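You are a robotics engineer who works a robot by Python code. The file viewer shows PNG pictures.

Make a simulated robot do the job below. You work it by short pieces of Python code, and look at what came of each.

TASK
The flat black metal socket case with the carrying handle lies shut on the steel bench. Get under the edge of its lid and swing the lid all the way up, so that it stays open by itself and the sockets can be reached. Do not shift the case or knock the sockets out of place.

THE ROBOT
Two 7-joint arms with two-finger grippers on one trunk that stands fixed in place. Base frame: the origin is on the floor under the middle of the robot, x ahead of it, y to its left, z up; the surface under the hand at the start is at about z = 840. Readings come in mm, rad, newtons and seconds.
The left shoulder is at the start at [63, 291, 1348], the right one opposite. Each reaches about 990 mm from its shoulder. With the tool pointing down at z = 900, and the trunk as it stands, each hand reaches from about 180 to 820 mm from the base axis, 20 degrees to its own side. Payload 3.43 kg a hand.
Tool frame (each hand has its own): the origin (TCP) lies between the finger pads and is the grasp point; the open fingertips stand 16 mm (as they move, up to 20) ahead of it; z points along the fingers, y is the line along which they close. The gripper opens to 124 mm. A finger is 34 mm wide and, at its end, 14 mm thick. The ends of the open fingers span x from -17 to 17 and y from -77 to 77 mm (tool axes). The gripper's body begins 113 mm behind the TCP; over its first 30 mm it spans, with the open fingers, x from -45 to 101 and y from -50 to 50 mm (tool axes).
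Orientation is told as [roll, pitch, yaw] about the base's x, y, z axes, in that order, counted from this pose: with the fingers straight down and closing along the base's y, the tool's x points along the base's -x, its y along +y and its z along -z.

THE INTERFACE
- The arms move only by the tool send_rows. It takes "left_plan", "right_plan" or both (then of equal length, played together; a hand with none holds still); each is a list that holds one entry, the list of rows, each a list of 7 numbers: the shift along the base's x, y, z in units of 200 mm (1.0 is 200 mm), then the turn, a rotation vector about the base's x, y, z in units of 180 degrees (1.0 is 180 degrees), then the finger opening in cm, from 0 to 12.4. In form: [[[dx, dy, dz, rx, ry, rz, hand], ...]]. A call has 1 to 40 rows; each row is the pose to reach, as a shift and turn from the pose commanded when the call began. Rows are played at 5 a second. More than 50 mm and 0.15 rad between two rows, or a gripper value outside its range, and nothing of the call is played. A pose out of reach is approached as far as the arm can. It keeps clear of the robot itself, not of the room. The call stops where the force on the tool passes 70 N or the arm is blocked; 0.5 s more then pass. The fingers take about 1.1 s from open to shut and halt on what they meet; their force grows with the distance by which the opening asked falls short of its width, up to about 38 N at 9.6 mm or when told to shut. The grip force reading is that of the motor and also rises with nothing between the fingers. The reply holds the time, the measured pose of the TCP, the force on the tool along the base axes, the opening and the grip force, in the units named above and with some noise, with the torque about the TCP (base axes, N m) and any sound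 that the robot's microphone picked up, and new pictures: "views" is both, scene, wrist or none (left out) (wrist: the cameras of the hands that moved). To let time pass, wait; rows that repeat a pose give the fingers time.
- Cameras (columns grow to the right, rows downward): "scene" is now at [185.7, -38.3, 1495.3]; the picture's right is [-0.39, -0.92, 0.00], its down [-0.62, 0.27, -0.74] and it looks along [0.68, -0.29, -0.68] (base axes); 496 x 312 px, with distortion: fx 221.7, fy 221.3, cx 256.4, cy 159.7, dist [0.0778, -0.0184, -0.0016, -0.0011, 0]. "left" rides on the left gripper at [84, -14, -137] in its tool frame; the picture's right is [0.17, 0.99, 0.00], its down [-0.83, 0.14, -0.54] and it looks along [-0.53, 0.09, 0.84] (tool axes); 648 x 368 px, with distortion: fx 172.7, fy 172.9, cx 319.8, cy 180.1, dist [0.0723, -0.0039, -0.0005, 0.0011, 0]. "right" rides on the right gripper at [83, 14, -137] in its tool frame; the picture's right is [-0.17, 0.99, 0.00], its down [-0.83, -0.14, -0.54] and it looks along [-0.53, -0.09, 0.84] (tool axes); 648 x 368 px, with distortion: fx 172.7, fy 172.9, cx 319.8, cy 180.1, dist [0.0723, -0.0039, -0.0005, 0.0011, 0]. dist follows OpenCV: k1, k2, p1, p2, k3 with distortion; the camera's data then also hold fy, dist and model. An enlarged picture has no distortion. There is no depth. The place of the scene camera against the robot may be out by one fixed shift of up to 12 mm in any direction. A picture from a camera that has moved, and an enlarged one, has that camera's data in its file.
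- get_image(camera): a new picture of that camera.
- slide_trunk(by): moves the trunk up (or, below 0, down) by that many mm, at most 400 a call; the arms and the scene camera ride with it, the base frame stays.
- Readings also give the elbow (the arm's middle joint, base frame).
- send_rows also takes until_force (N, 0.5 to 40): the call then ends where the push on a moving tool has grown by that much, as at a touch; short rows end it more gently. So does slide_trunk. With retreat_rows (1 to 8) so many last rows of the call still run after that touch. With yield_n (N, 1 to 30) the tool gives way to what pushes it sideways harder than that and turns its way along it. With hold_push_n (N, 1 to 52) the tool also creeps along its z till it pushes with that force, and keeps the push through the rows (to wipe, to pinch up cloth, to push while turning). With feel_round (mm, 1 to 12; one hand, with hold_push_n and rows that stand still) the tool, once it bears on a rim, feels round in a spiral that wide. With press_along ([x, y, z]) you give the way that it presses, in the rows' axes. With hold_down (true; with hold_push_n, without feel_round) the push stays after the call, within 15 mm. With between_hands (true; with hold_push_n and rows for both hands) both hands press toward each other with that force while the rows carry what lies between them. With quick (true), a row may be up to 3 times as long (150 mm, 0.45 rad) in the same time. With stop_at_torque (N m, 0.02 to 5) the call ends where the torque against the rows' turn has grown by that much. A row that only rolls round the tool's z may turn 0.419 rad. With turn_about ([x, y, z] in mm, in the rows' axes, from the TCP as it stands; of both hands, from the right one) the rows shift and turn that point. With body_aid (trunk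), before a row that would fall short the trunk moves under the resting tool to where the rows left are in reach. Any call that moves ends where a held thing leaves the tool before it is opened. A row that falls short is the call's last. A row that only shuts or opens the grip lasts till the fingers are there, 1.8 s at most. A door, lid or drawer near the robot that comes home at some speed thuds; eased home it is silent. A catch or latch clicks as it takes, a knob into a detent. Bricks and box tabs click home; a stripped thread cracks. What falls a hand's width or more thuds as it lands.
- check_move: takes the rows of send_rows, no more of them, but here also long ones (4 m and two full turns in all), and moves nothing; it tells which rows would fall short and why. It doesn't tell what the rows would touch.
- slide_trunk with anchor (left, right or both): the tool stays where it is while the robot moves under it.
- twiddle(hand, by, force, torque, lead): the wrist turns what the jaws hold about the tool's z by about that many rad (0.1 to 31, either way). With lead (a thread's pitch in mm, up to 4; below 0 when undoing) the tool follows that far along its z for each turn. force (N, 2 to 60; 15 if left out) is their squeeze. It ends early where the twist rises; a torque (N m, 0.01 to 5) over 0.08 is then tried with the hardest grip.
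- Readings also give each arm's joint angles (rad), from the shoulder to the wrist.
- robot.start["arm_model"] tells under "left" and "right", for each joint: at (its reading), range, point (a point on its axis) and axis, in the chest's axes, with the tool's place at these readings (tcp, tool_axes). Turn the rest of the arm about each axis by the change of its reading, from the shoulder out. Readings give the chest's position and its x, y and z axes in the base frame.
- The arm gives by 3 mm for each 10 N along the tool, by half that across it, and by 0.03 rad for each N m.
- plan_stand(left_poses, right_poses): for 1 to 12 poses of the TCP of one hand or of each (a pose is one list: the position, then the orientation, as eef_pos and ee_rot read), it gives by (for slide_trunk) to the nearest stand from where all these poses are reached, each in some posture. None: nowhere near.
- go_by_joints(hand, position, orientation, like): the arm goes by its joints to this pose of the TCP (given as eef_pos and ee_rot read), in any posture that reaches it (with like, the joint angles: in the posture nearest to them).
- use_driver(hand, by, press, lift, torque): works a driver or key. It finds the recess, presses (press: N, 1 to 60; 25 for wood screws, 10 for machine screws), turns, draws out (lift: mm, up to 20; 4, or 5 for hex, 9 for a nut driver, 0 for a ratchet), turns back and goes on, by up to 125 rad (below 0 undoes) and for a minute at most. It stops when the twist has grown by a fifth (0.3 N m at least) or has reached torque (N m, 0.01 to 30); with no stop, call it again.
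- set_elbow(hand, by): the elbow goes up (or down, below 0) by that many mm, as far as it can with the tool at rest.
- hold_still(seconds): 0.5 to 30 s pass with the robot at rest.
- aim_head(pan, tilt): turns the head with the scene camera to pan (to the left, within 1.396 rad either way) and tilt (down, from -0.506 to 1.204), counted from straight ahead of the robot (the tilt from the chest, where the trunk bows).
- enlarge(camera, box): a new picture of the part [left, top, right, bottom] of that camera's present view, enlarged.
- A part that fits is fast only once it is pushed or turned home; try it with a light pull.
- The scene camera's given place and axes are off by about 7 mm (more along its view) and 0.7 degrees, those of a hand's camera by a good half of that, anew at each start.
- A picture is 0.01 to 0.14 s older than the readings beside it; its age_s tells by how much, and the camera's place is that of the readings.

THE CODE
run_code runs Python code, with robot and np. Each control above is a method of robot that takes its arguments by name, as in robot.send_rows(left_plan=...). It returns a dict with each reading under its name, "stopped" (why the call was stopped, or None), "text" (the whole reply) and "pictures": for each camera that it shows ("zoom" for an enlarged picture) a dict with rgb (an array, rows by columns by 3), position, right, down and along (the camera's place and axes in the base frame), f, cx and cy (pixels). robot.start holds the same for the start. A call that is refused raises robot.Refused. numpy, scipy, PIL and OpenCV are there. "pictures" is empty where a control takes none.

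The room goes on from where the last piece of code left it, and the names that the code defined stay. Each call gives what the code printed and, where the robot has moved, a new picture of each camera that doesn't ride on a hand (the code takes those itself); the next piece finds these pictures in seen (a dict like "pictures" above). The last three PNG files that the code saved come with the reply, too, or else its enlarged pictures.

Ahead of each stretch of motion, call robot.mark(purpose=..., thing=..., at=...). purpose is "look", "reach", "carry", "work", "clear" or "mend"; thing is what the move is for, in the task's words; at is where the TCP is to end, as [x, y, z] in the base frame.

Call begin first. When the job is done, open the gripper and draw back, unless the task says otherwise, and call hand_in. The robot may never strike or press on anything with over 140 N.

Request:
begin()

```text
The code runs in /workdir/runs/start0.
time: 0.0
left_eef_pos: [501.7, 101.0, 1383.3]
left_ee_rot: [0.001, 0.0, 0.001]
left_wrist_force: [-0.6, 0.6, -0.2]
left_ft_torque: [-0.01, -0.02, 0.0]
left_finger_gap: 124.1
left_finger_force: 0.0
left_joint angles: [2.953, 0.108, -2.04, 1.438, -1.459, 1.004, 2.712]
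left_elbow: [288.0, 303.2, 1662.4]
right_eef_pos: [519.5, -389.2, 1306.7]
right_ee_rot: [0.0, 0.0, 0.0]
right_wrist_force: [-0.3, 1.0, 0.3]
right_ft_torque: [-0.02, -0.01, -0.01]
right_finger_gap: 124.1
right_finger_force: 0.2
right_joint angles: [-0.084, 2.56, 0.637, 1.689, -1.321, 0.813, 2.356]
right_elbow: [240.4, -486.3, 1627.3]
trunk travel left (down, up): [-499.0, 92.0]
chest position: [43.8, 0.0, 1355.0]
chest axes: [[0.922, 0.0004, -0.3873], [-0.0004, 1.0, 0.0], [0.3873, 0.0002, 0.922]]
head pan, tilt: [-0.401, 0.745]
at 0 s; pictures: scene
```

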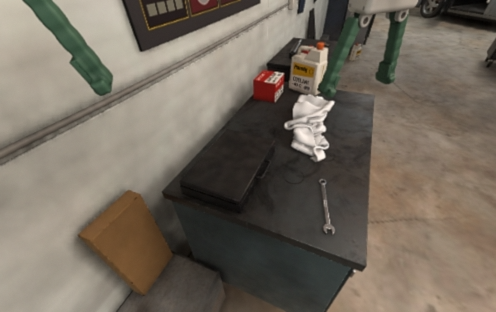

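```python
import numpy as np, cv2, json
from PIL import Image
print(robot.start.keys())
for k,v in robot.start['pictures'].items():
    print(k,{a:(b if a!='rgb' else b.shape) for a,b in v.items()})
print(robot.start['arm_model'])
z=robot.enlarge(camera='scene',box=[160,110,320,230])
print(z['text'])
print({a:(b if a!='rgb' else b.shape) for a,b in z['pictures']['zoom'].items()})
Image.fromarray(z['pictures']['zoom']['rgb']).save('z0.png')
L=robot.get_image(camera='left');R=robot.get_image(camera='right')
print(L['text']);print(R['text'])
Image.fromarray(L['pictures']['left']['rgb']).resize((1296,736),Image.LANCZOS).save('l0.png')
Image.fromarray(R['pictures']['right']['rgb']).resize((1296,736),Image.LANCZOS).save('r0.png')
```

```text
dict_keys(['stopped', 'text', 'time', 'left_eef_pos', 'left_ee_rot', 'left_wrist_force', 'left_ft_torque', 'left_finger_gap', 'left_finger_force', 'left_joint angles', 'left_elbow', 'right_eef_pos', 'right_ee_rot', 'right_wrist_force', 'right_ft_torque', 'right_finger_gap', 'right_finger_force', 'right_joint angles', 'right_elbow', 'trunk travel left (down, up)', 'chest position', 'chest axes', 'head pan, tilt', 'pictures', 'arm_model'])
scene {'position': array([ 185.7,  -38.3, 1495.3]), 'right': array([-0.3909, -0.9204,  0.    ]), 'down': array([-0.624 ,  0.265 , -0.7351]), 'along': array([ 0.6766, -0.2873, -0.678 ]), 'f': 221.7, 'cx': 256.4, 'cy': 159.7, 'fy': 221.3, 'dist': array([ 0.0778, -0.0184, -0.0016, -0.0011,  0.    ]), 'model': 'radial', 'age_s': 0.044, 'rgb': (312, 496, 3)}
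right {'position': array([ 436.7, -373.7, 1444. ]), 'right': array([0.1654, 0.9862, 0.0012]), 'down': array([ 0.8313, -0.1402,  0.5378]), 'along': array([ 0.5305, -0.088 , -0.8431]), 'f': 172.7, 'cx': 319.8, 'cy': 180.1, 'fy': 172.9, 'dist': array([ 0.0723, -0.0039, -0.0005,  0.0011,  0.    ]), 'model': 'radial', 'age_s': 0.055, 'rgb': (368, 648, 3)}
left {'position': array([ 419.7,   86.4, 1518.8]), 'right': array([-0.1685,  0.9857, -0.0014]), 'down': array([0.8304, 0.1428, 0.5387]), 'along': array([ 0.5312,  0.0896, -0.8425]), 'f': 172.7, 'cx': 319.8, 'cy': 180.1, 'fy': 172.9, 'dist': array([ 0.0723, -0.0039, -0.0005,  0.0011,  0.    ]), 'model': 'radial', 'age_s': 0.043, 'rgb': (368, 648, 3)}
{'left': {'at': [2.95345, 0.10804, -2.04046, 1.4385, -1.45997, 1.00374, 2.71207], 'range': [[-1.15192, 2.96706], [-0.40143, 2.56563], [-2.56563, 2.56563], [0.03491, 2.51327], [-1.46608, 1.46608], [-2.00713, 2.00713], [-3.00197, 3.00197]], 'point': [[20.0, 216.0, 0.0], [20.0, 291.0, 0.0], [41.5, 303.4, 112.7], [106.4, 304.0, 376.1], [243.2, 73.5, 445.2], [316.6, 101.7, 429.3], [337.9, 101.7, 378.6]], 'axis': [[0.0, -1.0, 0.0], [-0.9823, 0.0, 0.1871], [-0.186, -0.1078, -0.9766], [0.8669, 0.4499, -0.2148], [-0.1234, -0.2238, -0.9668], [-0.3842, 0.909, -0.1614], [-0.3874, 0.0, 0.9219]], 'slides': [False, False, False, False, False, False, False], 'tcp': [411.5, 101.7, 203.5], 'tool_axes': [[-0.9219, -0.0004, -0.3874], [-0.0003, 1.0, -0.0002], [0.3874, 0.0, -0.9219]]}, 'right': {'at': [-0.08412, 2.56005, 0.63792, 1.68948, -1.32209, 0.81245, 2.35602], 'range': [[-1.15192, 2.96706], [-0.40143, 2.56563], [-2.56563, 2.56563], [0.03491, 2.51327], [-1.46608, 1.46608], [-2.00713, 2.00713], [-3.00197, 3.00197]], 'point': [[20.0, -216.1, 0.0], [20.0, -291.0, 0.0], [28.1, -354.4, 96.1], [73.6,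 -486.4, 328.7], [302.8, -348.3, 399.7], [362.1, -389.5, 364.7], [383.4, -389.4, 314.0]], 'axis': [[0.0, -1.0, 0.0], [-0.9965, 0.0, 0.0841], [0.0702, -0.5494, 0.8326], [-0.5563, 0.6713, 0.4898], [0.1678, -0.4866, 0.8574], [0.6519, 0.7072, 0.2738], [0.3867, 0.0005, -0.9222]], 'slides': [False, False, False, False, False, False, False], 'tcp': [456.9, -389.3, 138.7], 'tool_axes': [[-0.9222, -0.0003, -0.3867], [-0.0004, 1.0, 0.0004], [0.3867, 0.0005, -0.9222]]}}
2.61 times; it has an f, cx and cy of its own
{'position': array([ 185.7,  -38.3, 1495.3]), 'right': array([-0.3909, -0.9204,  0.    ]), 'down': array([-0.624 ,  0.265 , -0.7351]), 'along': array([ 0.6766, -0.2873, -0.678 ]), 'f': 578.3, 'cx': 289.2, 'cy': 129.0, 'age_s': 0.044, 'rgb': (312, 496, 3)}
taken
taken
at 0 s; pictures: z0.png, l0.png, r0.png
```

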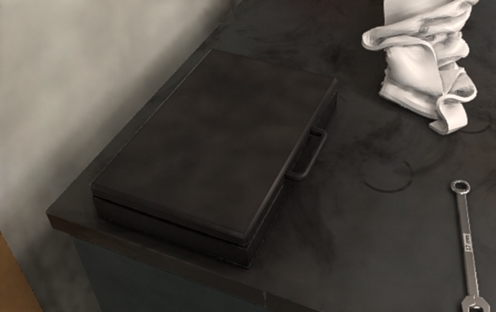

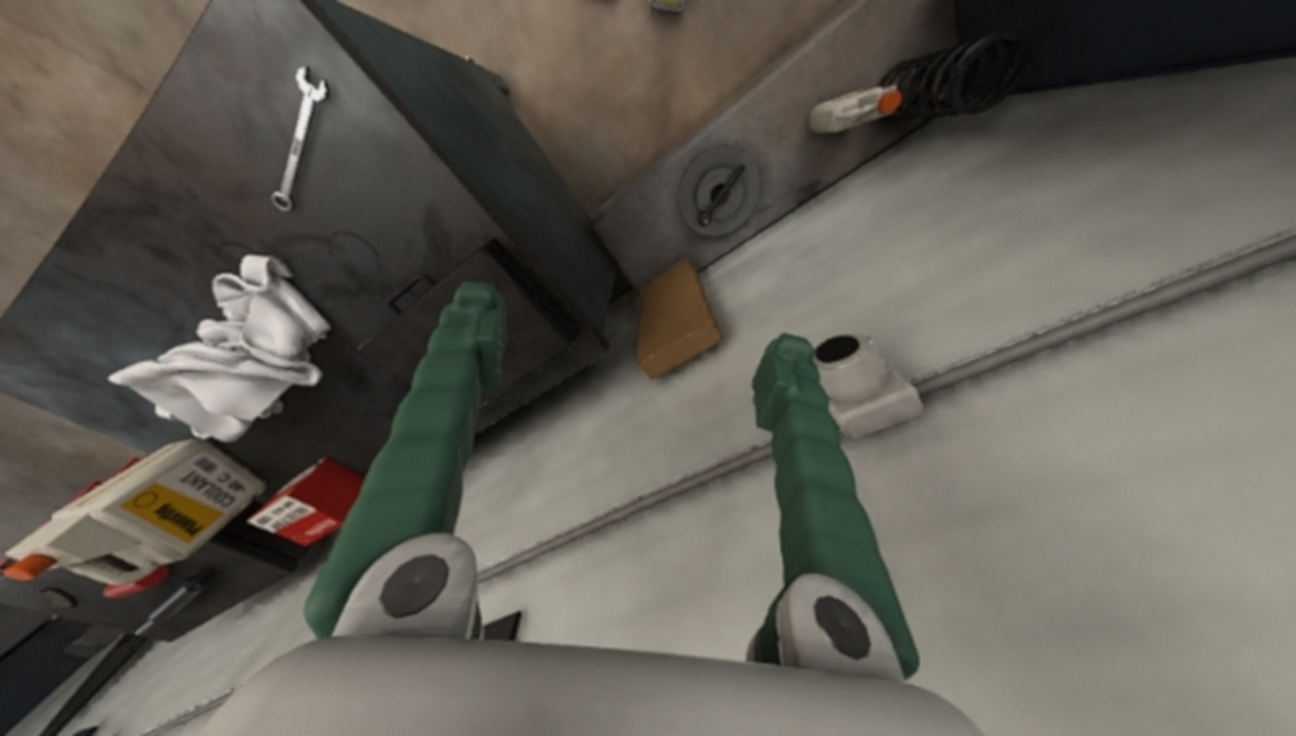

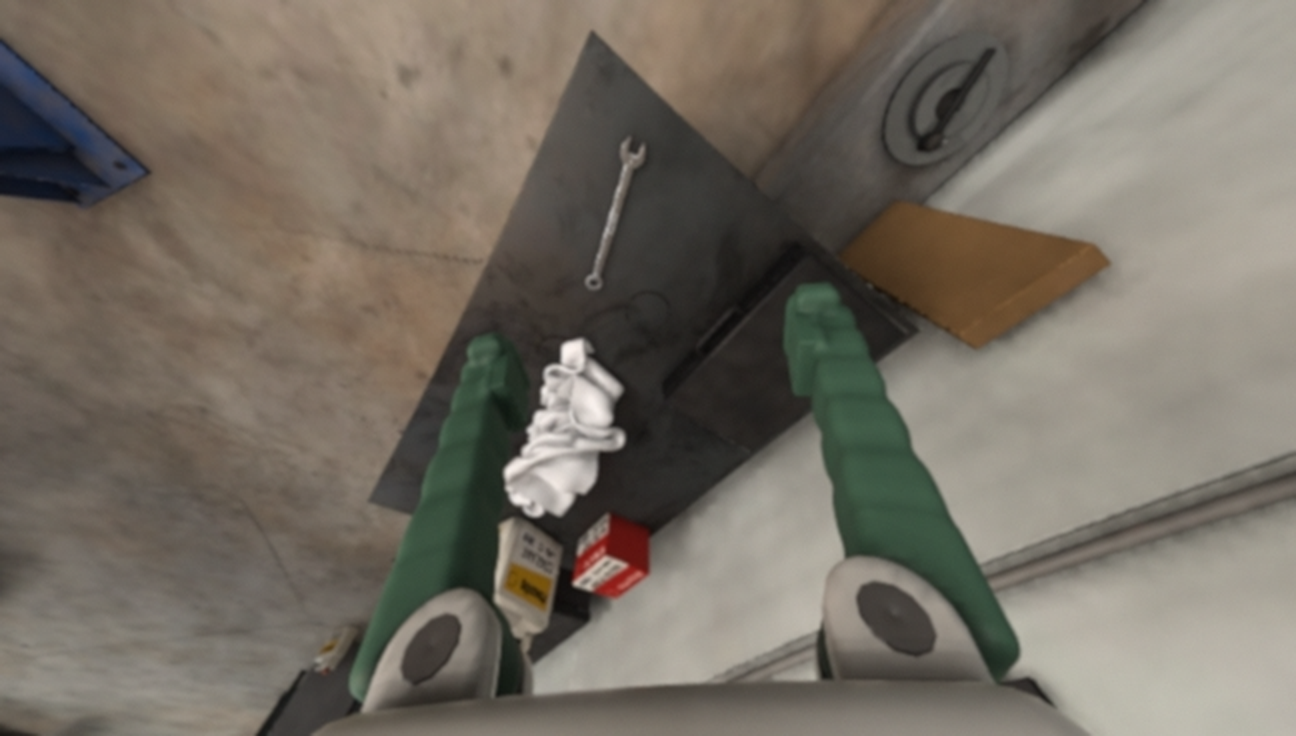

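```python
def bright(rgb,g=0.55,gain=1.0,lo=0):
    a=np.clip((rgb.astype(float)-lo)/255*gain,0,1)**g
    return (a*255).astype(np.uint8)
def zoom(cam,box,n=4):
    ims=[]
    for i in range(n):
        z=robot.enlarge(camera=cam,box=box)['pictures']['zoom']; ims.append(z['rgb'].astype(float))
    z=dict(z); z['rgb']=np.mean(ims,0); return z
def show(z,name,s=2,g=0.8,gain=2.5,lo=0):
    im=Image.fromarray(bright(z['rgb'],g,gain,lo)); im=im.resize((int(im.width*s),int(im.height*s)),Image.BICUBIC); im.save(name)
zs=zoom('scene',[165,115,305,220]); show(zs,'a.png',2.5)
zl=zoom('left',[160,100,320,230]); show(zl,'b.png',2)
zr=zoom('right',[310,105,470,240]); show(zr,'c.png',2)
for z in (zs,zl,zr): print({a:(b if a!='rgb' else b.shape) for a,b in z.items()})
```

```text
{'position': array([ 185.7,  -38.3, 1495.3]), 'right': array([-0.3909, -0.9204,  0.    ]), 'down': array([-0.624 ,  0.265 , -0.7351]), 'along': array([ 0.6766, -0.2873, -0.678 ]), 'f': 660.1, 'cx': 310.0, 'cy': 132.5, 'age_s': 0.044, 'rgb': (312, 496, 3)}
{'position': array([ 419.7,   86.4, 1518.8]), 'right': array([-0.1685,  0.9857, -0.0014]), 'down': array([0.8304, 0.1428, 0.5387]), 'along': array([ 0.5312,  0.0896, -0.8425]), 'f': 500.6, 'cx': 543.9, 'cy': 228.3, 'age_s': 0.043, 'rgb': (372, 648, 3)}
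{'position': array([ 436.7, -373.7, 1444. ]), 'right': array([0.1654, 0.9862, 0.0012]), 'down': array([ 0.8313, -0.1402,  0.5378]), 'along': array([ 0.5305, -0.088 , -0.8431]), 'f': 481.9, 'cx': 138.1, 'cy': 206.3, 'age_s': 0.055, 'rgb': (372, 648, 3)}
at 0 s; pictures: a.png, b.png, c.png
```

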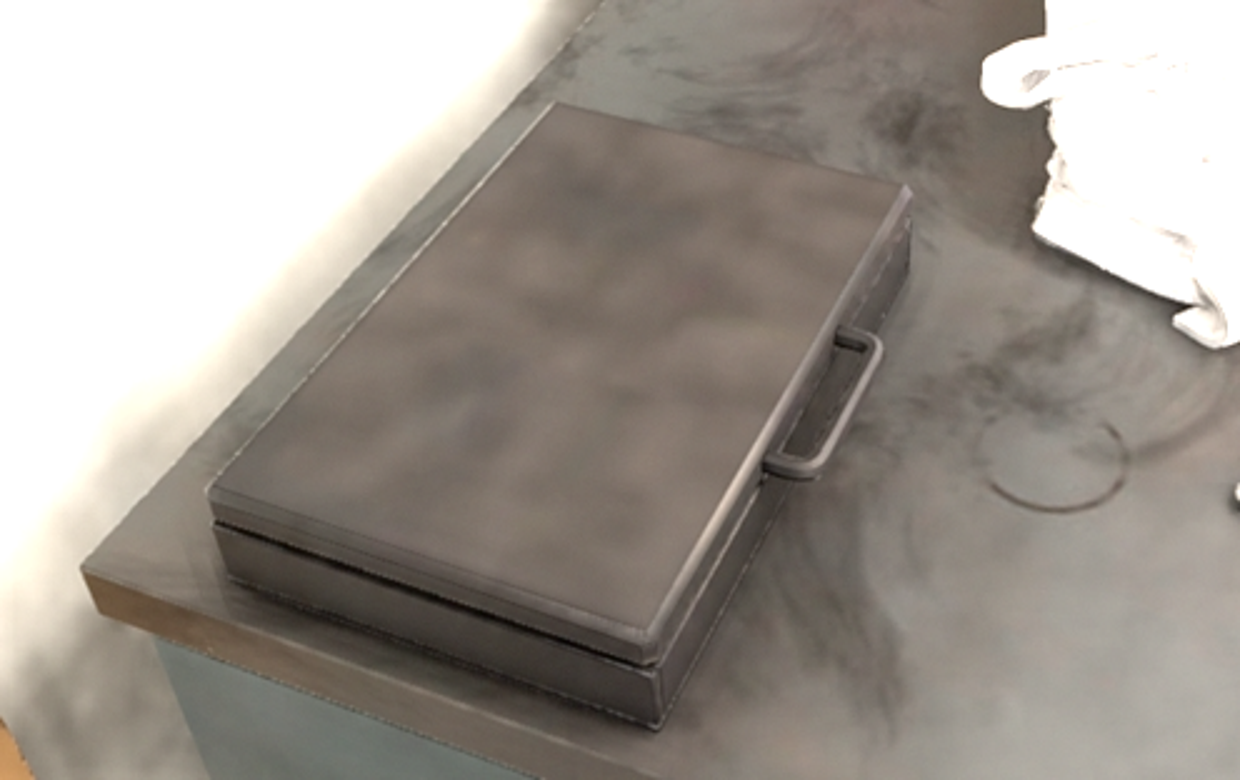

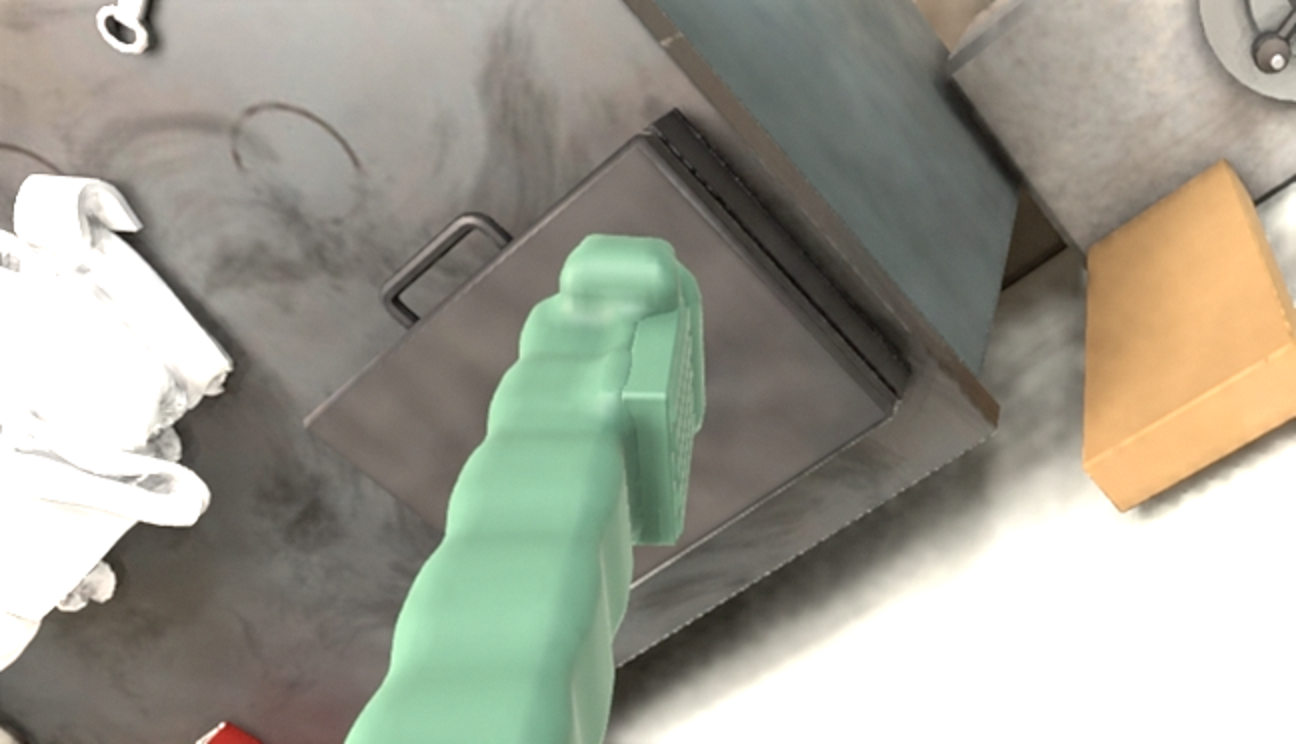

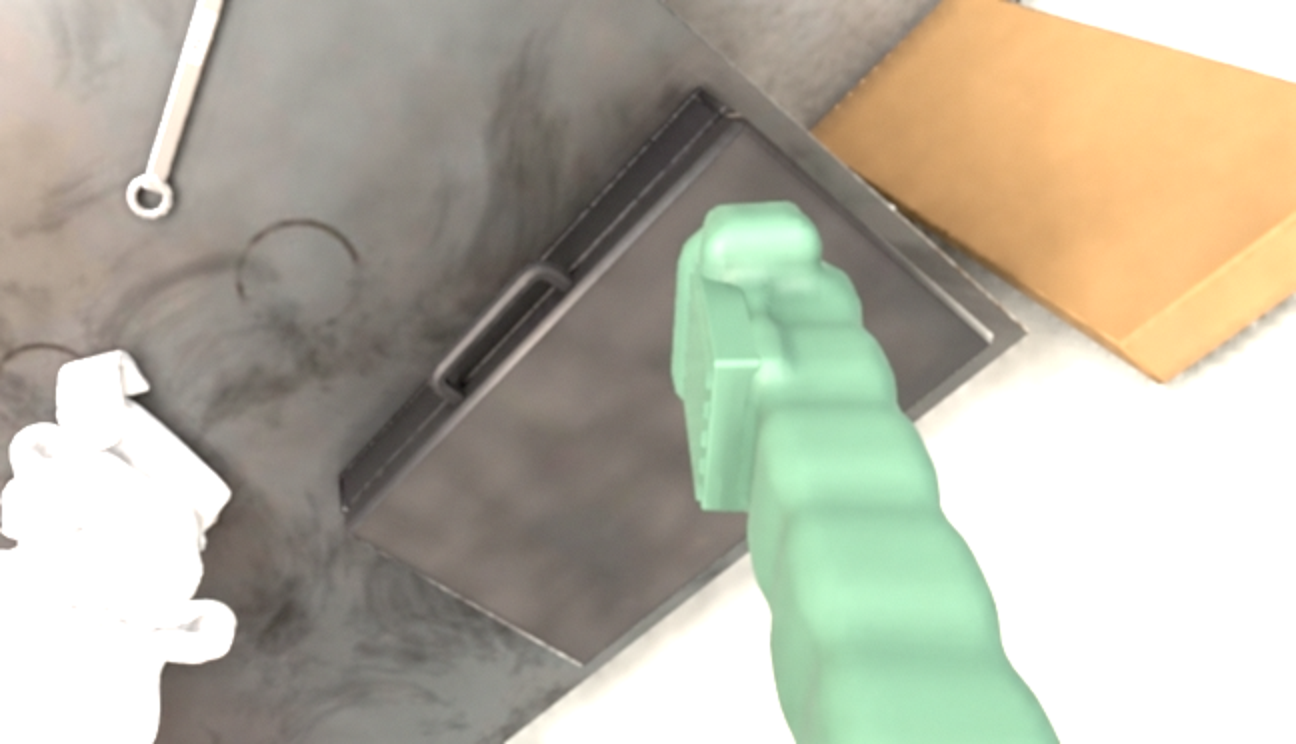

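```python
def ray(c,u,v):
    if 'dist' in c:
        K=np.array([[c['f'],0,c['cx']],[0,c['fy'],c['cy']],[0,0,1]])
        x,y=cv2.undistortPoints(np.array([[[u,v]]],float),K,c['dist'])[0,0]
    else:
        x=(u-c['cx'])/c['f'];y=(v-c['cy'])/c['f']
    d=c['along']+x*c['right']+y*c['down']; return c['position'],d/np.linalg.norm(d)
def sray(c,u,v,s): return ray(c,(u+.5)/s-.5,(v+.5)/s-.5)
def tri(rs):
    A=np.zeros((3,3));b=np.zeros(3)
    for p,d in rs:
        M=np.eye(3)-np.outer(d,d);A+=M;b+=M@p
    X=np.linalg.solve(A,b)
    return X,[round(float(np.linalg.norm(np.cross(X-p,d))),1) for p,d in rs]
def onz(r,z): p,d=r; return p+d*(z-p[2])/d[2]
def proj(c,X):
    X=np.atleast_2d(X)-c['position']; x=X@c['right']/(X@c['along']); y=X@c['down']/(X@c['along'])
    if 'dist' in c:
        k1,k2,p1,p2,k3=c['dist'];r2=x*x+y*y;f=1+k1*r2+k2*r2*r2
        x,y=x*f+2*p1*x*y+p2*(r2+2*x*x),y*f+p1*(r2+2*y*y)+2*p2*x*y
    return np.c_[c['cx']+c['f']*x,c['cy']+c.get('fy',c['f'])*y]
pts={'top near front':[(648,636),(641,139),(742,122)],
'top far front':[(905,186),(306,424),(351,530)],
'top near back':[(210,488),(893,411),(991,339)],
'top far back':[(555,103),None,(581,664)],
'bot near front':[(660,727),(677,109),(700,89)],
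'bench corner':[(82,569),(996,428),(1027,333)],
'handle near root':[(768,463),(507,242),(566,285)],
'handle far root':[(838,335),(413,322),(460,397)],
'handle near c':[(812,470),(474,219),(538,269)],
'handle far c':[(875,345),(387,297),(438,382)],
'ring':[None,(124,28),(150,196)]}
P={}
for k,v in pts.items():
    rs=[sray(c,*p,s) for c,p,s in zip((zs,zl,zr),v,(2.5,2,2)) if p]
    X,e=tri(rs);P[k]=X;print(k,X.round(1),e)
z1=zoom('scene',[235,145,285,190]); show(z1,'a.png',2.5,gain=3)
z2=zoom('right',[340,130,410,190]); show(z2,'b.png',2,gain=3)
z3=zoom('scene',[215,180,265,215]); show(z3,'c.png',2.5,gain=3)
```

```text
top near front [ 621.4 -152.4  911.6] [11.2, 3.9, 7.7]
top far front [ 865.9 -398.4  912.9] [11.8, 2.4, 9.6]
top near back [781.6   9.  915.9] [10.9, 3.5, 7.6]
top far back [1018.1 -239.1  919.5] [10.3, 10.3]
bot near front [ 618.7 -152.7  847.8] [12.8, 4.3, 8.9]
bench corner [824.3  81.9 846.9] [13.1, 3.9, 9.7]
handle near root [ 707.5 -245.6  900.3] [12.3, 3.1, 9.4]
handle far root [ 775.9 -314.9  902.7] [12.0, 2.8, 9.4]
handle near c [ 693.6 -262.8  902.1] [12.6, 3.8, 9.2]
handle far c [ 760.3 -328.5  903.6] [12.4, 2.3, 10.3]
ring [ 632.2 -487.9  851. ] [2.1, 2.1]
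at 0 s; pictures: a.png, b.png, c.png
```

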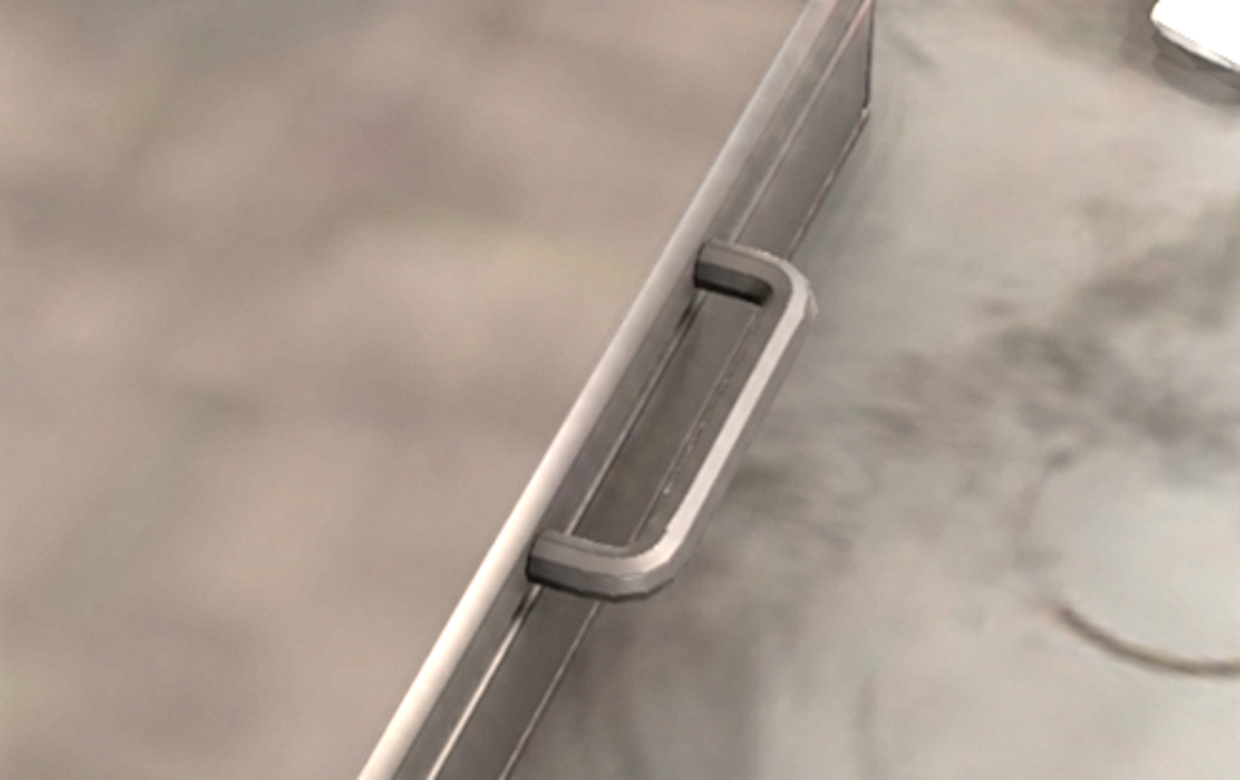

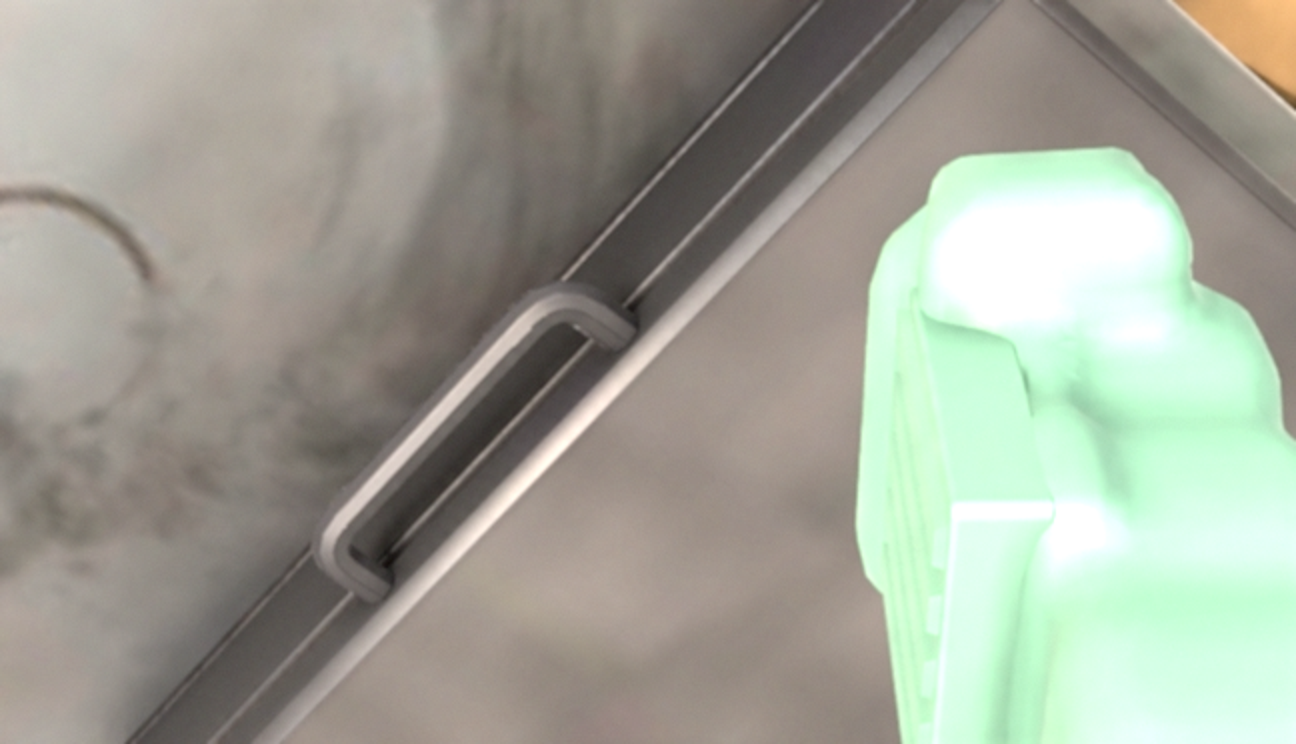

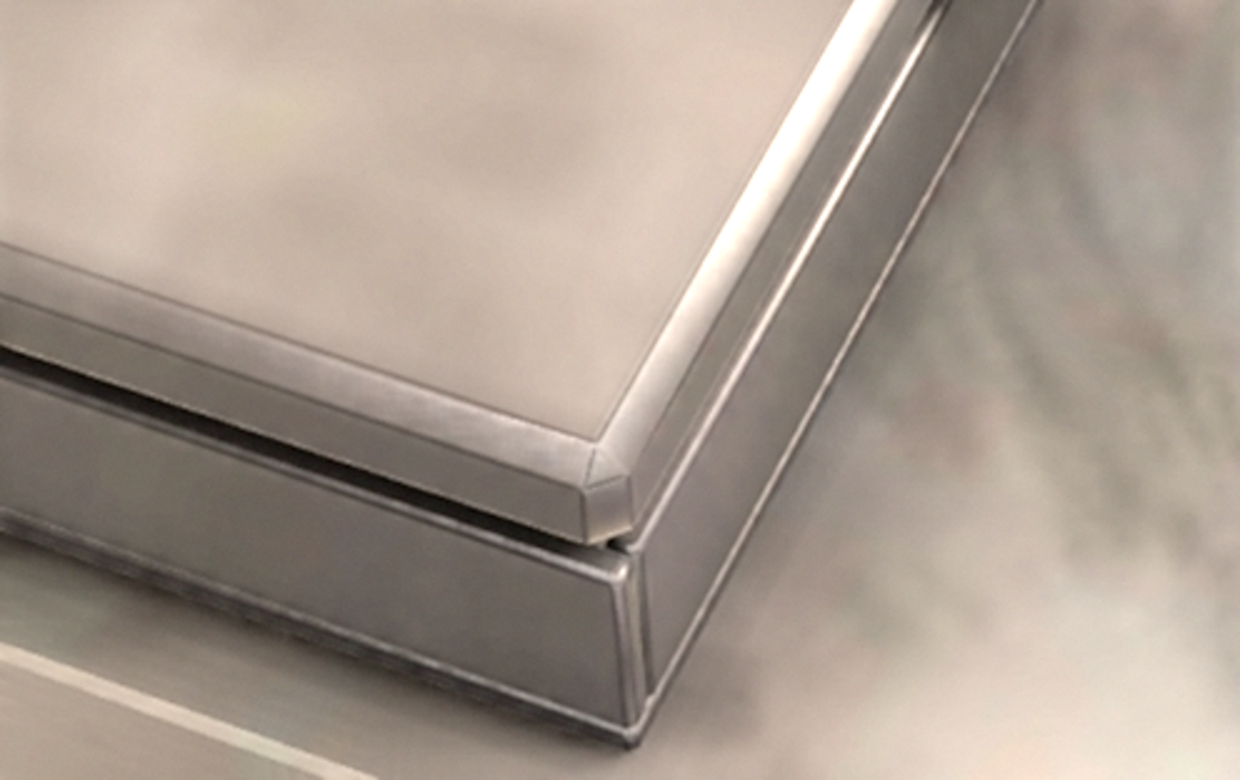

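```python
a=zoom('scene',[0,0,340,215]); show(a,'a.png',2.5,g=0.8,gain=1.3)
b=zoom('left',[200,90,520,330]); show(b,'b.png',2,g=0.8,gain=1.3)
c=zoom('right',[330,90,648,368]); show(c,'c.png',2,g=0.8,gain=1.3)
za,zb,zc=a,b,c
```

```text
at 0 s; pictures: a.png, b.png, c.png
```

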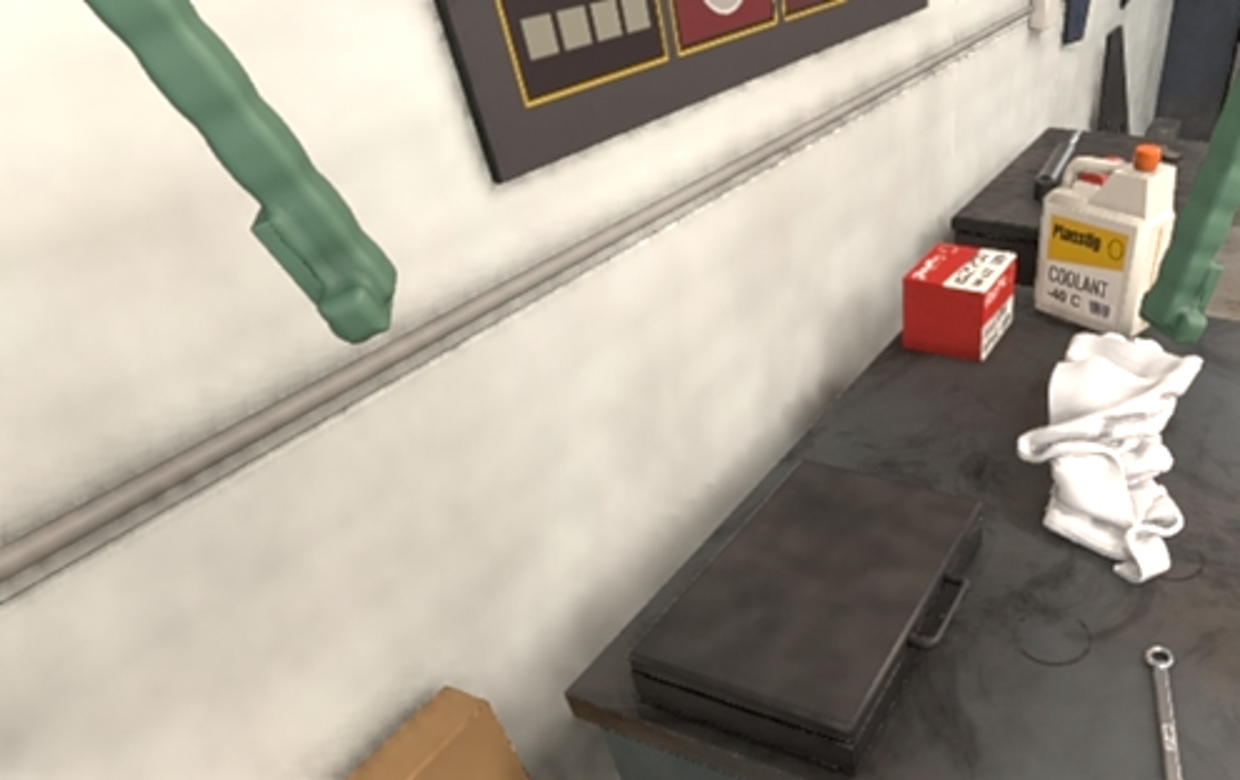

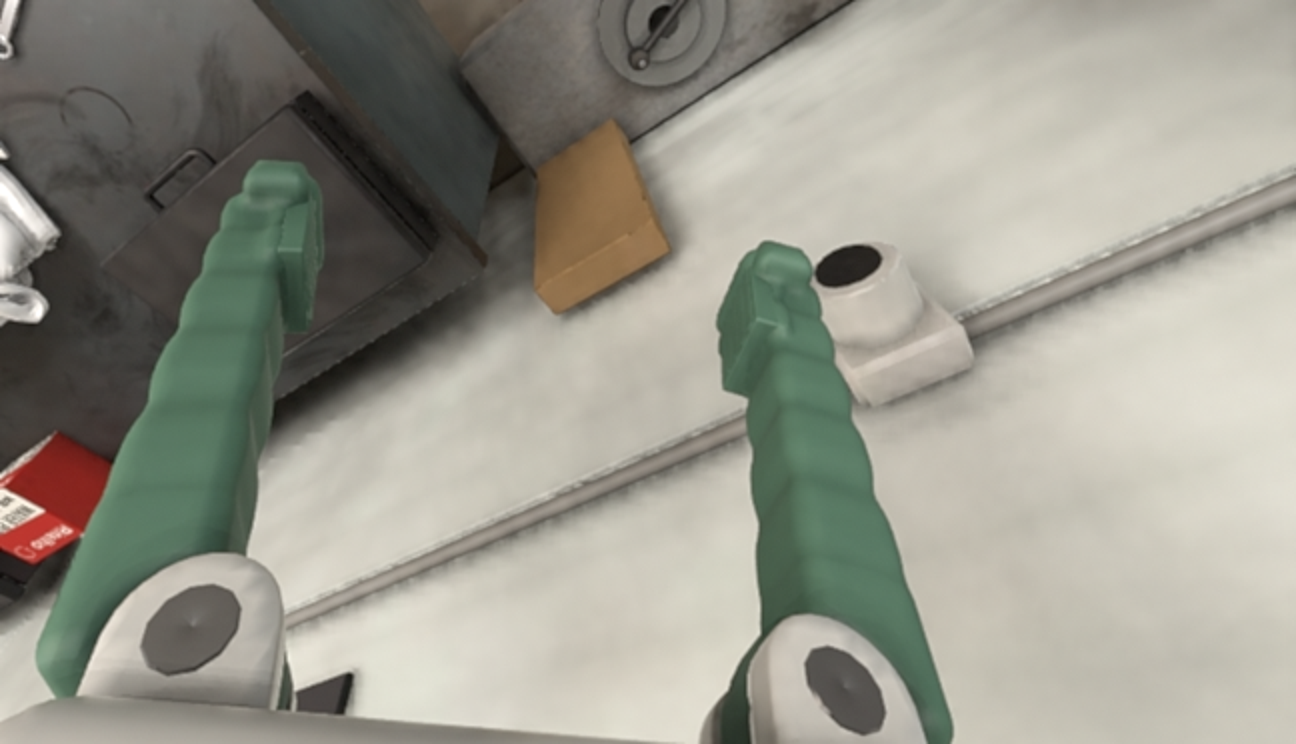

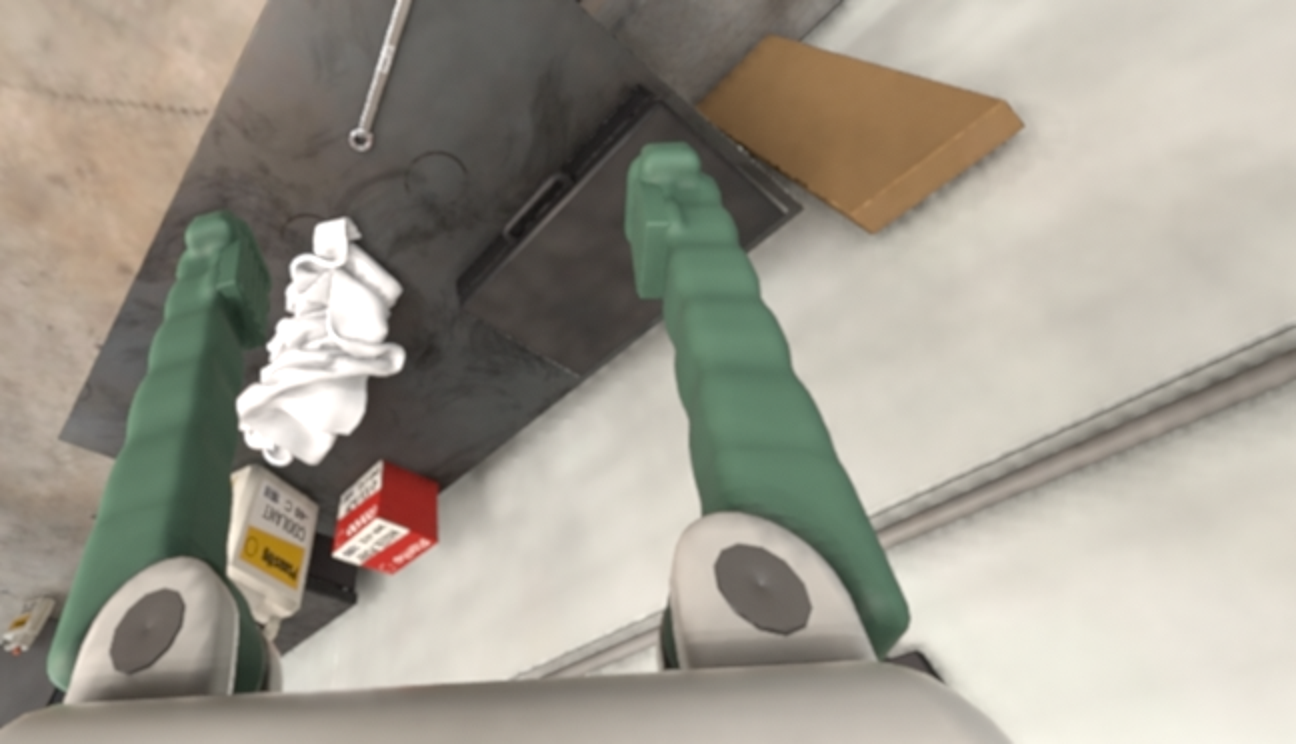

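```python
from scipy.spatial.transform import Rotation as Rot
U=(P['top far front']-P['top near front'])+(P['top far back']-P['top near back']);U[2]=0;U/=np.linalg.norm(U)
V=np.array([-U[1],U[0],0]);Z=np.array([0,0,1.])
print(U,V,np.degrees(np.arctan2(V[1],V[0])))
def uvz(X): return np.array([X@U,X@V,X[2]])
for k,X in P.items(): print(k,uvz(X).round(1))
X,e=tri([sray(za,497,182,2.5),sray(zb,353,673,2),sray(zc,919,651,2)]);print('sign corner',uvz(X).round(),e)
X,e=tri([sray(zb,668,251,2),sray(zc,1023,125,2)]);print('cardboard top',uvz(X).round(),e)
X,e=tri([sray(zb,558,313,2),sray(zc,873,233,2),sray(za,488,700,2.5)]);print('cardboard top2',uvz(X).round(),e)
# conduit: line along U
rs=[sray(za,200,456,2.5),sray(za,600,243,2.5),sray(zb,600,487,2),sray(zb,1100,270,2),sray(zc,1100,448,2)]
A=[];b=[]
for p,d in rs:
    n=np.cross(d,U);n/=np.linalg.norm(n);A.append([n@V,n[2]]);b.append(n@p)
print('conduit v,z',np.linalg.lstsq(np.array(A),np.array(b),rcond=None)[:2])
# rag, wrench
for nm,(a1,a2) in {'rag tip':((1140,580),(345,220)),'rag loop':((1022,443),(403,357))}.items():
    X,e=tri([sray(za,*a1,2.5),sray(zc,*a2,2)]);print(nm,uvz(X).round(),e)
R0=np.diag([-1.,1,-1])
def eul(Rm): return Rot.from_matrix(Rm@R0.T).as_euler('xyz')
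def toolR(pitch,yawoff=0,side=1):
    # pitch down (deg); closing direction in the vertical plane; side=+1: camera (tool +x) towards +U
    h=np.cos(np.radians(yawoff))*V+np.sin(np.radians(yawoff))*U
    zt=np.cos(np.radians(pitch))*h-np.sin(np.radians(pitch))*Z
    xt=side*np.cross(h,Z); yt=np.cross(zt,xt); return np.c_[xt,yt,zt]
def W(u,v,z): return u*U+v*V+z*Z
uh=uvz((P['handle near root']+P['handle far root'])/2)[0]
vb=uvz(P['top near back'])[1]
for hand in ('right','left'):
  for side in (1,-1):
    for yo in (0,25):
      for pe in (20,45,65):
        poses=[]
        for th,pt in ((0,25),(50,(25+pe)/2),(105,pe)):
            t=np.radians(th);X=W(uh,vb-250*np.cos(t)+10*np.sin(t),892+250*np.sin(t)+10*np.cos(t))
            poses.append(list(X)+list(eul(toolR(pt,yo,side))))
        r=robot.plan_stand(**{hand+'_poses':poses});print(hand,side,yo,pe,r['text'][:200])
```

```text
[ 0.69752569 -0.71655977  0.        ] [0.71655977 0.69752569 0.        ] 44.228825441870505
top near front [542.6 338.9 911.6]
top far front [889.5 342.6 912.9]
top near back [538.7 566.4 915.9]
top far back [881.5 562.8 919.5]
bot near front [540.9 336.8 847.8]
bench corner [516.3 647.8 846.9]
handle near root [669.5 335.7 900.3]
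handle far root [766.8 336.3 902.7]
handle near c [672.1 313.7 902.1]
handle far c [765.7 315.6 903.6]
ring [790.6 112.7 851. ]
sign corner [ 760.  788. 1247.] [9.3, 3.0, 7.2]
cardboard top [294. 764. 856.] [2.1, 2.1]
cardboard top2 [483. 755. 839.] [20.0, 19.6, 38.6]
conduit v,z (array([ 781.13754245, 1155.56865541]), array([279.00860312]))
rag tip [902. 147. 848.] [11.3, 11.3]
rag loop [1002.  323.  928.] [8.0, 8.0]
right 1 0 20 by: -200.0
right 1 0 45 by: None
right 1 0 65 by: None
right 1 25 20 by: -200.0
right 1 25 45 by: None
right 1 25 65 by: None
right -1 0 20 by: -200.0
right -1 0 45 by: None
right -1 0 65 by: None
right -1 25 20 by: -200.0
right -1 25 45 by: None
right -1 25 65 by: None
left 1 0 20 by: None
left 1 0 45 by: None
left 1 0 65 by: None
left 1 25 20 by: None
left 1 25 45 by: None
left 1 25 65 by: None
left -1 0 20 by: None
left -1 0 45 by: None
left -1 0 65 by: None
left -1 25 20 by: None
left -1 25 45 by: None
left -1 25 65 by: None
at 0 s; pictures: scene
```

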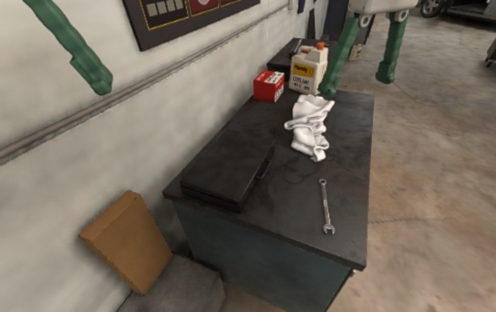

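```python
from scipy.optimize import least_squares, minimize
AM=robot.start['arm_model']
def fk(hand,q,allp=False):
    m=AM[hand];Rm=np.eye(3);t=np.zeros(3);pp=[]
    for i in range(7):
        p=np.array(m['point'][i]);a=np.array(m['axis'][i]);a=a/np.linalg.norm(a)
        pp.append(Rm@p+t)
        Ri=Rot.from_rotvec(a*(q[i]-m['at'][i])).as_matrix();ti=p-Ri@p
        t=Rm@ti+t;Rm=Rm@Ri
    X=Rm@np.array(m['tcp'])+t;A=Rm@np.array(m['tool_axes']).T
    return (X,A,pp) if allp else (X,A)
for hand in('right',):
    m=AM[hand];sh=np.array(m['point'][1])
    f=lambda q:-np.linalg.norm(fk(hand,q,True)[2][5]-sh)
    r=minimize(f,m['at'],bounds=m['range']);print('max wrist',-r.fun,r.x.round(2))
    f=lambda q:-np.linalg.norm(fk(hand,q)[0]-sh)
    r=minimize(f,m['at'],bounds=m['range']);print('max tcp',-r.fun,r.x.round(2))
HV,HZ=565.,892.
def lidpt(u,r,n,th):
    t=np.radians(th);return W(u,HV-r*np.cos(t)+n*np.sin(t),HZ+r*np.sin(t)+n*np.cos(t))
def lidn(th):
    t=np.radians(th);return np.sin(t)*V+np.cos(t)*Z
def lidr(th):
    t=np.radians(th);return -np.cos(t)*V+np.sin(t)*Z
def toolD(pitch,yo,th,cam=1):
    h=np.cos(np.radians(yo))*V+np.sin(np.radians(yo))*U
    zt=np.cos(np.radians(pitch))*h-np.sin(np.radians(pitch))*Z
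    n=lidn(th);yt=n-zt*(n@zt);yt/=np.linalg.norm(yt);xt=np.cross(yt,zt)
    # cam=+1: camera on the outer side (away from hinge)
    if (xt@(lidr(th)+0.3*U))*cam<0: xt=-xt;yt=-yt
    return np.c_[xt,yt,zt]
for hand,yos in (('right',(30,45,55,65)),('left',(55,65,75,85))):
  for yo in yos:
    for pt in (15,30):
      out=[]
      for u in (680,600):
        for th in (0,100,110,120):
          if u==600 and th==0: continue
          r=robot.plan_stand(**{hand+'_poses':[list(lidpt(u,245 if u==680 else 220,10,th))+list(eul(toolD(pt,yo,th)))]});out.append((u,th,r.get('by',r['text'])))
      print(hand,yo,pt,out)
```

```text
max wrist 742.8018862752602 [-0.08  2.56  0.64  0.17  0.    0.81  2.36]
max tcp 987.8795039990454 [-0.08  2.56  0.58  0.17 -0.   -0.09  2.33]
right 30 15 [(680, 0, 0.0), (680, 100, -300.0), (680, 110, -300.0), (680, 120, -300.0), (600, 100, -100.0), (600, 110, -300.0), (600, 120, -300.0)]
right 30 30 [(680, 0, 0.0), (680, 100, -200.0), (680, 110, -200.0), (680, 120, None), (600, 100, -200.0), (600, 110, -200.0), (600, 120, -200.0)]
right 45 15 [(680, 0, 0.0), (680, 100, -300.0), (680, 110, -300.0), (680, 120, -300.0), (600, 100, -200.0), (600, 110, -200.0), (600, 120, -200.0)]
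right 45 30 [(680, 0, 0.0), (680, 100, -200.0), (680, 110, -200.0), (680, 120, None), (600, 100, -200.0), (600, 110, -200.0), (600, 120, -200.0)]
right 55 15 [(680, 0, 0.0), (680, 100, -300.0), (680, 110, -300.0), (680, 120, None), (600, 100, -200.0), (600, 110, -200.0), (600, 120, -200.0)]
right 55 30 [(680, 0, 0.0), (680, 100, -200.0), (680, 110, None), (680, 120, None), (600, 100, -200.0), (600, 110, -200.0), (600, 120, None)]
right 65 15 [(680, 0, 0.0), (680, 100, -300.0), (680, 110, None), (680, 120, None), (600, 100, -100.0), (600, 110, None), (600, 120, None)]
right 65 30 [(680, 0, 0.0), (680, 100, -200.0), (680, 110, None), (680, 120, None), (600, 100, -200.0), (600, 110, None), (600, 120, None)]
left 55 15 [(680, 0, None), (680, 100, -300.0), (680, 110, -300.0), (680, 120, -300.0), (600, 100, -100.0), (600, 110, -200.0), (600, 120, -300.0)]
left 55 30 [(680, 0, None), (680, 100, -200.0), (680, 110, -200.0), (680, 120, None), (600, 100, -200.0), (600, 110, -200.0), (600, 120, -300.0)]
left 65 15 [(680, 0, -300.0), (680, 100, -300.0), (680, 110, -300.0), (680, 120, -300.0), (600, 100, -100.0), (600, 110, -200.0), (600, 120, -300.0)]
left 65 30 [(680, 0, -200.0), (680, 100, -200.0), (680, 110, -200.0), (680, 120, -300.0), (600, 100, -200.0), (600, 110, -200.0), (600, 120, -300.0)]
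left 75 15 [(680, 0, -300.0), (680, 100, -300.0), (680, 110, -300.0), (680, 120, -300.0), (600, 100, -100.0), (600, 110, -200.0), (600, 120, -300.0)]
left 75 30 [(680, 0, -300.0), (680, 100, -200.0), (680, 110, -200.0), (680, 120, None), (600, 100, -200.0), (600, 110, -200.0), (600, 120, -300.0)]
left 85 15 [(680, 0, -300.0), (680, 100, -300.0), (680, 110, -300.0), (680, 120, -300.0), (600, 100, -200.0), (600, 110, -300.0), (600, 120, -300.0)]
left 85 30 [(680, 0, -300.0), (680, 100, -200.0), (680, 110, None), (680, 120, None), (600, 100, -200.0), (600, 110, -200.0), (600, 120, -300.0)]
at 0 s; pictures: scene
```

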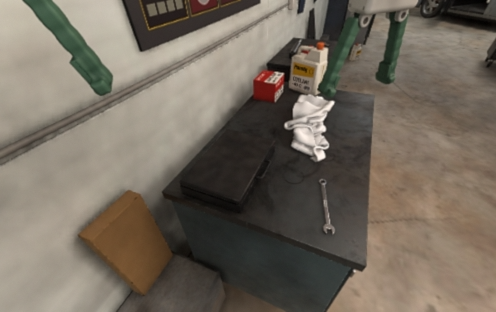

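```python
st=robot.start
CH=np.array(st['chest position']);CA=np.array(st['chest axes']).T
def fkb(hand,q,ch,ca,allp=False):
    o=fk(hand,q,True)
    return (ch+ca@o[0],ca@o[1],[ch+ca@p for p in o[2]])
print(fkb('right',st['right_joint angles'],CH,CA)[0],fkb('left',st['left_joint angles'],CH,CA)[0])
def ik(hand,X,A,ch,ca,q0,wq=0.0,qref=None):
    rg=np.array(AM[hand]['range']);mid=rg.mean(1);half=(rg[:,1]-rg[:,0])/2
    def f(q):
        x,a,_=fkb(hand,q,ch,ca)
        e=[(x-X),200*Rot.from_matrix(a@A.T).as_rotvec(),1.5*((q-mid)/half)**3]
        if qref is not None: e.append(wq*(q-qref))
        return np.concatenate(e)
    r=least_squares(f,np.clip(q0,rg[:,0]+1e-3,rg[:,1]-1e-3),bounds=(rg[:,0],rg[:,1]),max_nfev=80)
    q=r.x;return q,np.linalg.norm(r.fun[:6]),np.min(np.minimum(q-rg[:,0],rg[:,1]-q))
rng=np.random.default_rng(0)
def best_ik(hand,X,A,ch,ca,n=8):
    rg=np.array(AM[hand]['range']);sol=[]
    for i in range(n):
        q,e,m=ik(hand,X,A,ch,ca,rg[:,0]+(rg[:,1]-rg[:,0])*rng.uniform(.15,.85,7));sol.append((e>1,-m if e<=1 else e,q,e,m))
    sol.sort(key=lambda s:s[:2]);return sol
import time;t0=time.time()
for hand,yo,pt in (('left',70,20),('right',50,20)):
  for cam in (1,-1):
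    dz=-270
    ch=CH+[0,0,dz]
    s=best_ik(hand,lidpt(680,245,10,0),toolD(pt,yo,0,cam),ch,CA,6)
    q=s[0][2];print(hand,cam)
    for th in (0,30,60,90,105,120):
        q,e,m=ik(hand,lidpt(680,245,10,th),toolD(pt,yo,th,cam),ch,CA,q)
        print('  ',th,q.round(2),round(e,1),round(m,2),'elbow uvz',uvz(fkb(hand,q,ch,CA)[2][3]).round())
print(time.time()-t0)
```

```text
[ 519.08261925 -389.1764054  1305.88418364] [ 502.06007074  101.48066136 1383.23938336]
left 1
   0 [ 2.01 -0.26 -1.78  1.22 -0.55 -0.87 -2.47] 0.0 0.14 elbow uvz [ 182.  417. 1087.]
   30 [ 2.09 -0.18 -1.49  1.21 -0.74 -0.82 -2.09] 0.0 0.22 elbow uvz [ 165.  441. 1125.]
   60 [ 2.15 -0.09 -1.34  1.08 -0.77 -0.65 -1.82] 0.0 0.31 elbow uvz [ 141.  469. 1155.]
   90 [ 2.15 -0.04 -1.25  0.8  -0.7  -0.43 -1.62] 0.0 0.37 elbow uvz [ 128.  486. 1156.]
   105 [ 2.14 -0.06 -1.24  0.57 -0.64 -0.28 -1.51] 0.0 0.34 elbow uvz [ 134.  480. 1153.]
   120 [ 2.23 -0.16 -2.11  0.3  -0.34  0.27 -0.57] 0.1 0.24 elbow uvz [ 154.  449. 1157.]
left -1
   0 [ 1.67 -0.2  -1.41  1.25 -0.23 -1.04 -0.09] 0.0 0.2 elbow uvz [161. 426. 974.]
   30 [ 1.91 -0.18 -1.26  1.23 -0.67 -0.97  0.72] 0.0 0.22 elbow uvz [ 166.  445. 1065.]
   60 [ 2.05 -0.1  -1.17  1.08 -0.77 -0.76  1.15] 0.0 0.3 elbow uvz [ 147.  470. 1122.]
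   90 [ 2.07 -0.05 -1.05  0.8  -0.7  -0.55  1.33] 0.0 0.35 elbow uvz [ 134.  485. 1132.]
   105 [ 2.05 -0.08 -0.92  0.57 -0.64 -0.45  1.34] 0.0 0.32 elbow uvz [ 139.  480. 1129.]
   120 [ 1.95 -0.23 -0.06  0.34 -0.29 -0.65  0.58] 0.1 0.17 elbow uvz [ 160.  455. 1103.]
right 1
   0 [ 1.06  0.59 -0.81  2.09  0.52 -1.35 -1.08] 0.0 0.42 elbow uvz [ 547. -136.  829.]
   30 [ 1.21  0.32 -0.46  2.03 -0.06 -1.56 -1.32] 0.0 0.44 elbow uvz [530. -28. 843.]
   60 [ 1.52  0.15 -0.45  1.68 -0.47 -1.56 -1.38] 0.0 0.44 elbow uvz [532.  67. 936.]
   90 [ 1.96  0.08 -0.9   1.07 -0.77 -1.2  -1.25] 0.0 0.48 elbow uvz [ 526.  113. 1095.]
   105 [ 2.06 -0.08 -1.06  0.69 -0.57 -0.99 -1.66] 0.0 0.32 elbow uvz [ 473.  154. 1129.]
   120 [ 2.05 -0.36 -0.78  0.18 -0.   -0.76 -2.67] 11.4 0.04 elbow uvz [ 383.  201. 1129.]
right -1
   0 [ 1.01  0.48 -0.75  2.08  0.82 -1.32  1.67] 0.0 0.44 elbow uvz [ 519. -110.  802.]
   30 [ 1.28  0.39 -0.68  2.01  0.54 -1.57  1.44] 0.0 0.44 elbow uvz [550. -35. 865.]
   60 [ 1.52  0.17 -0.64  1.69  0.36 -1.56  1.11] 0.0 0.44 elbow uvz [532.  65. 934.]
   90 [ 1.87  0.06 -0.78  1.12 -0.54 -1.29  1.59] 0.0 0.46 elbow uvz [ 521.  119. 1061.]
   105 [ 2.   -0.09 -0.95  0.73 -0.43 -1.07  1.28] 0.0 0.32 elbow uvz [ 475.  155. 1107.]
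   120 [ 2.05 -0.36 -0.78  0.18 -0.   -0.76  0.47] 11.4 0.04 elbow uvz [ 383.  201. 1129.]
8.891294717788696
at 0 s; pictures: none, as the robot has not moved
```

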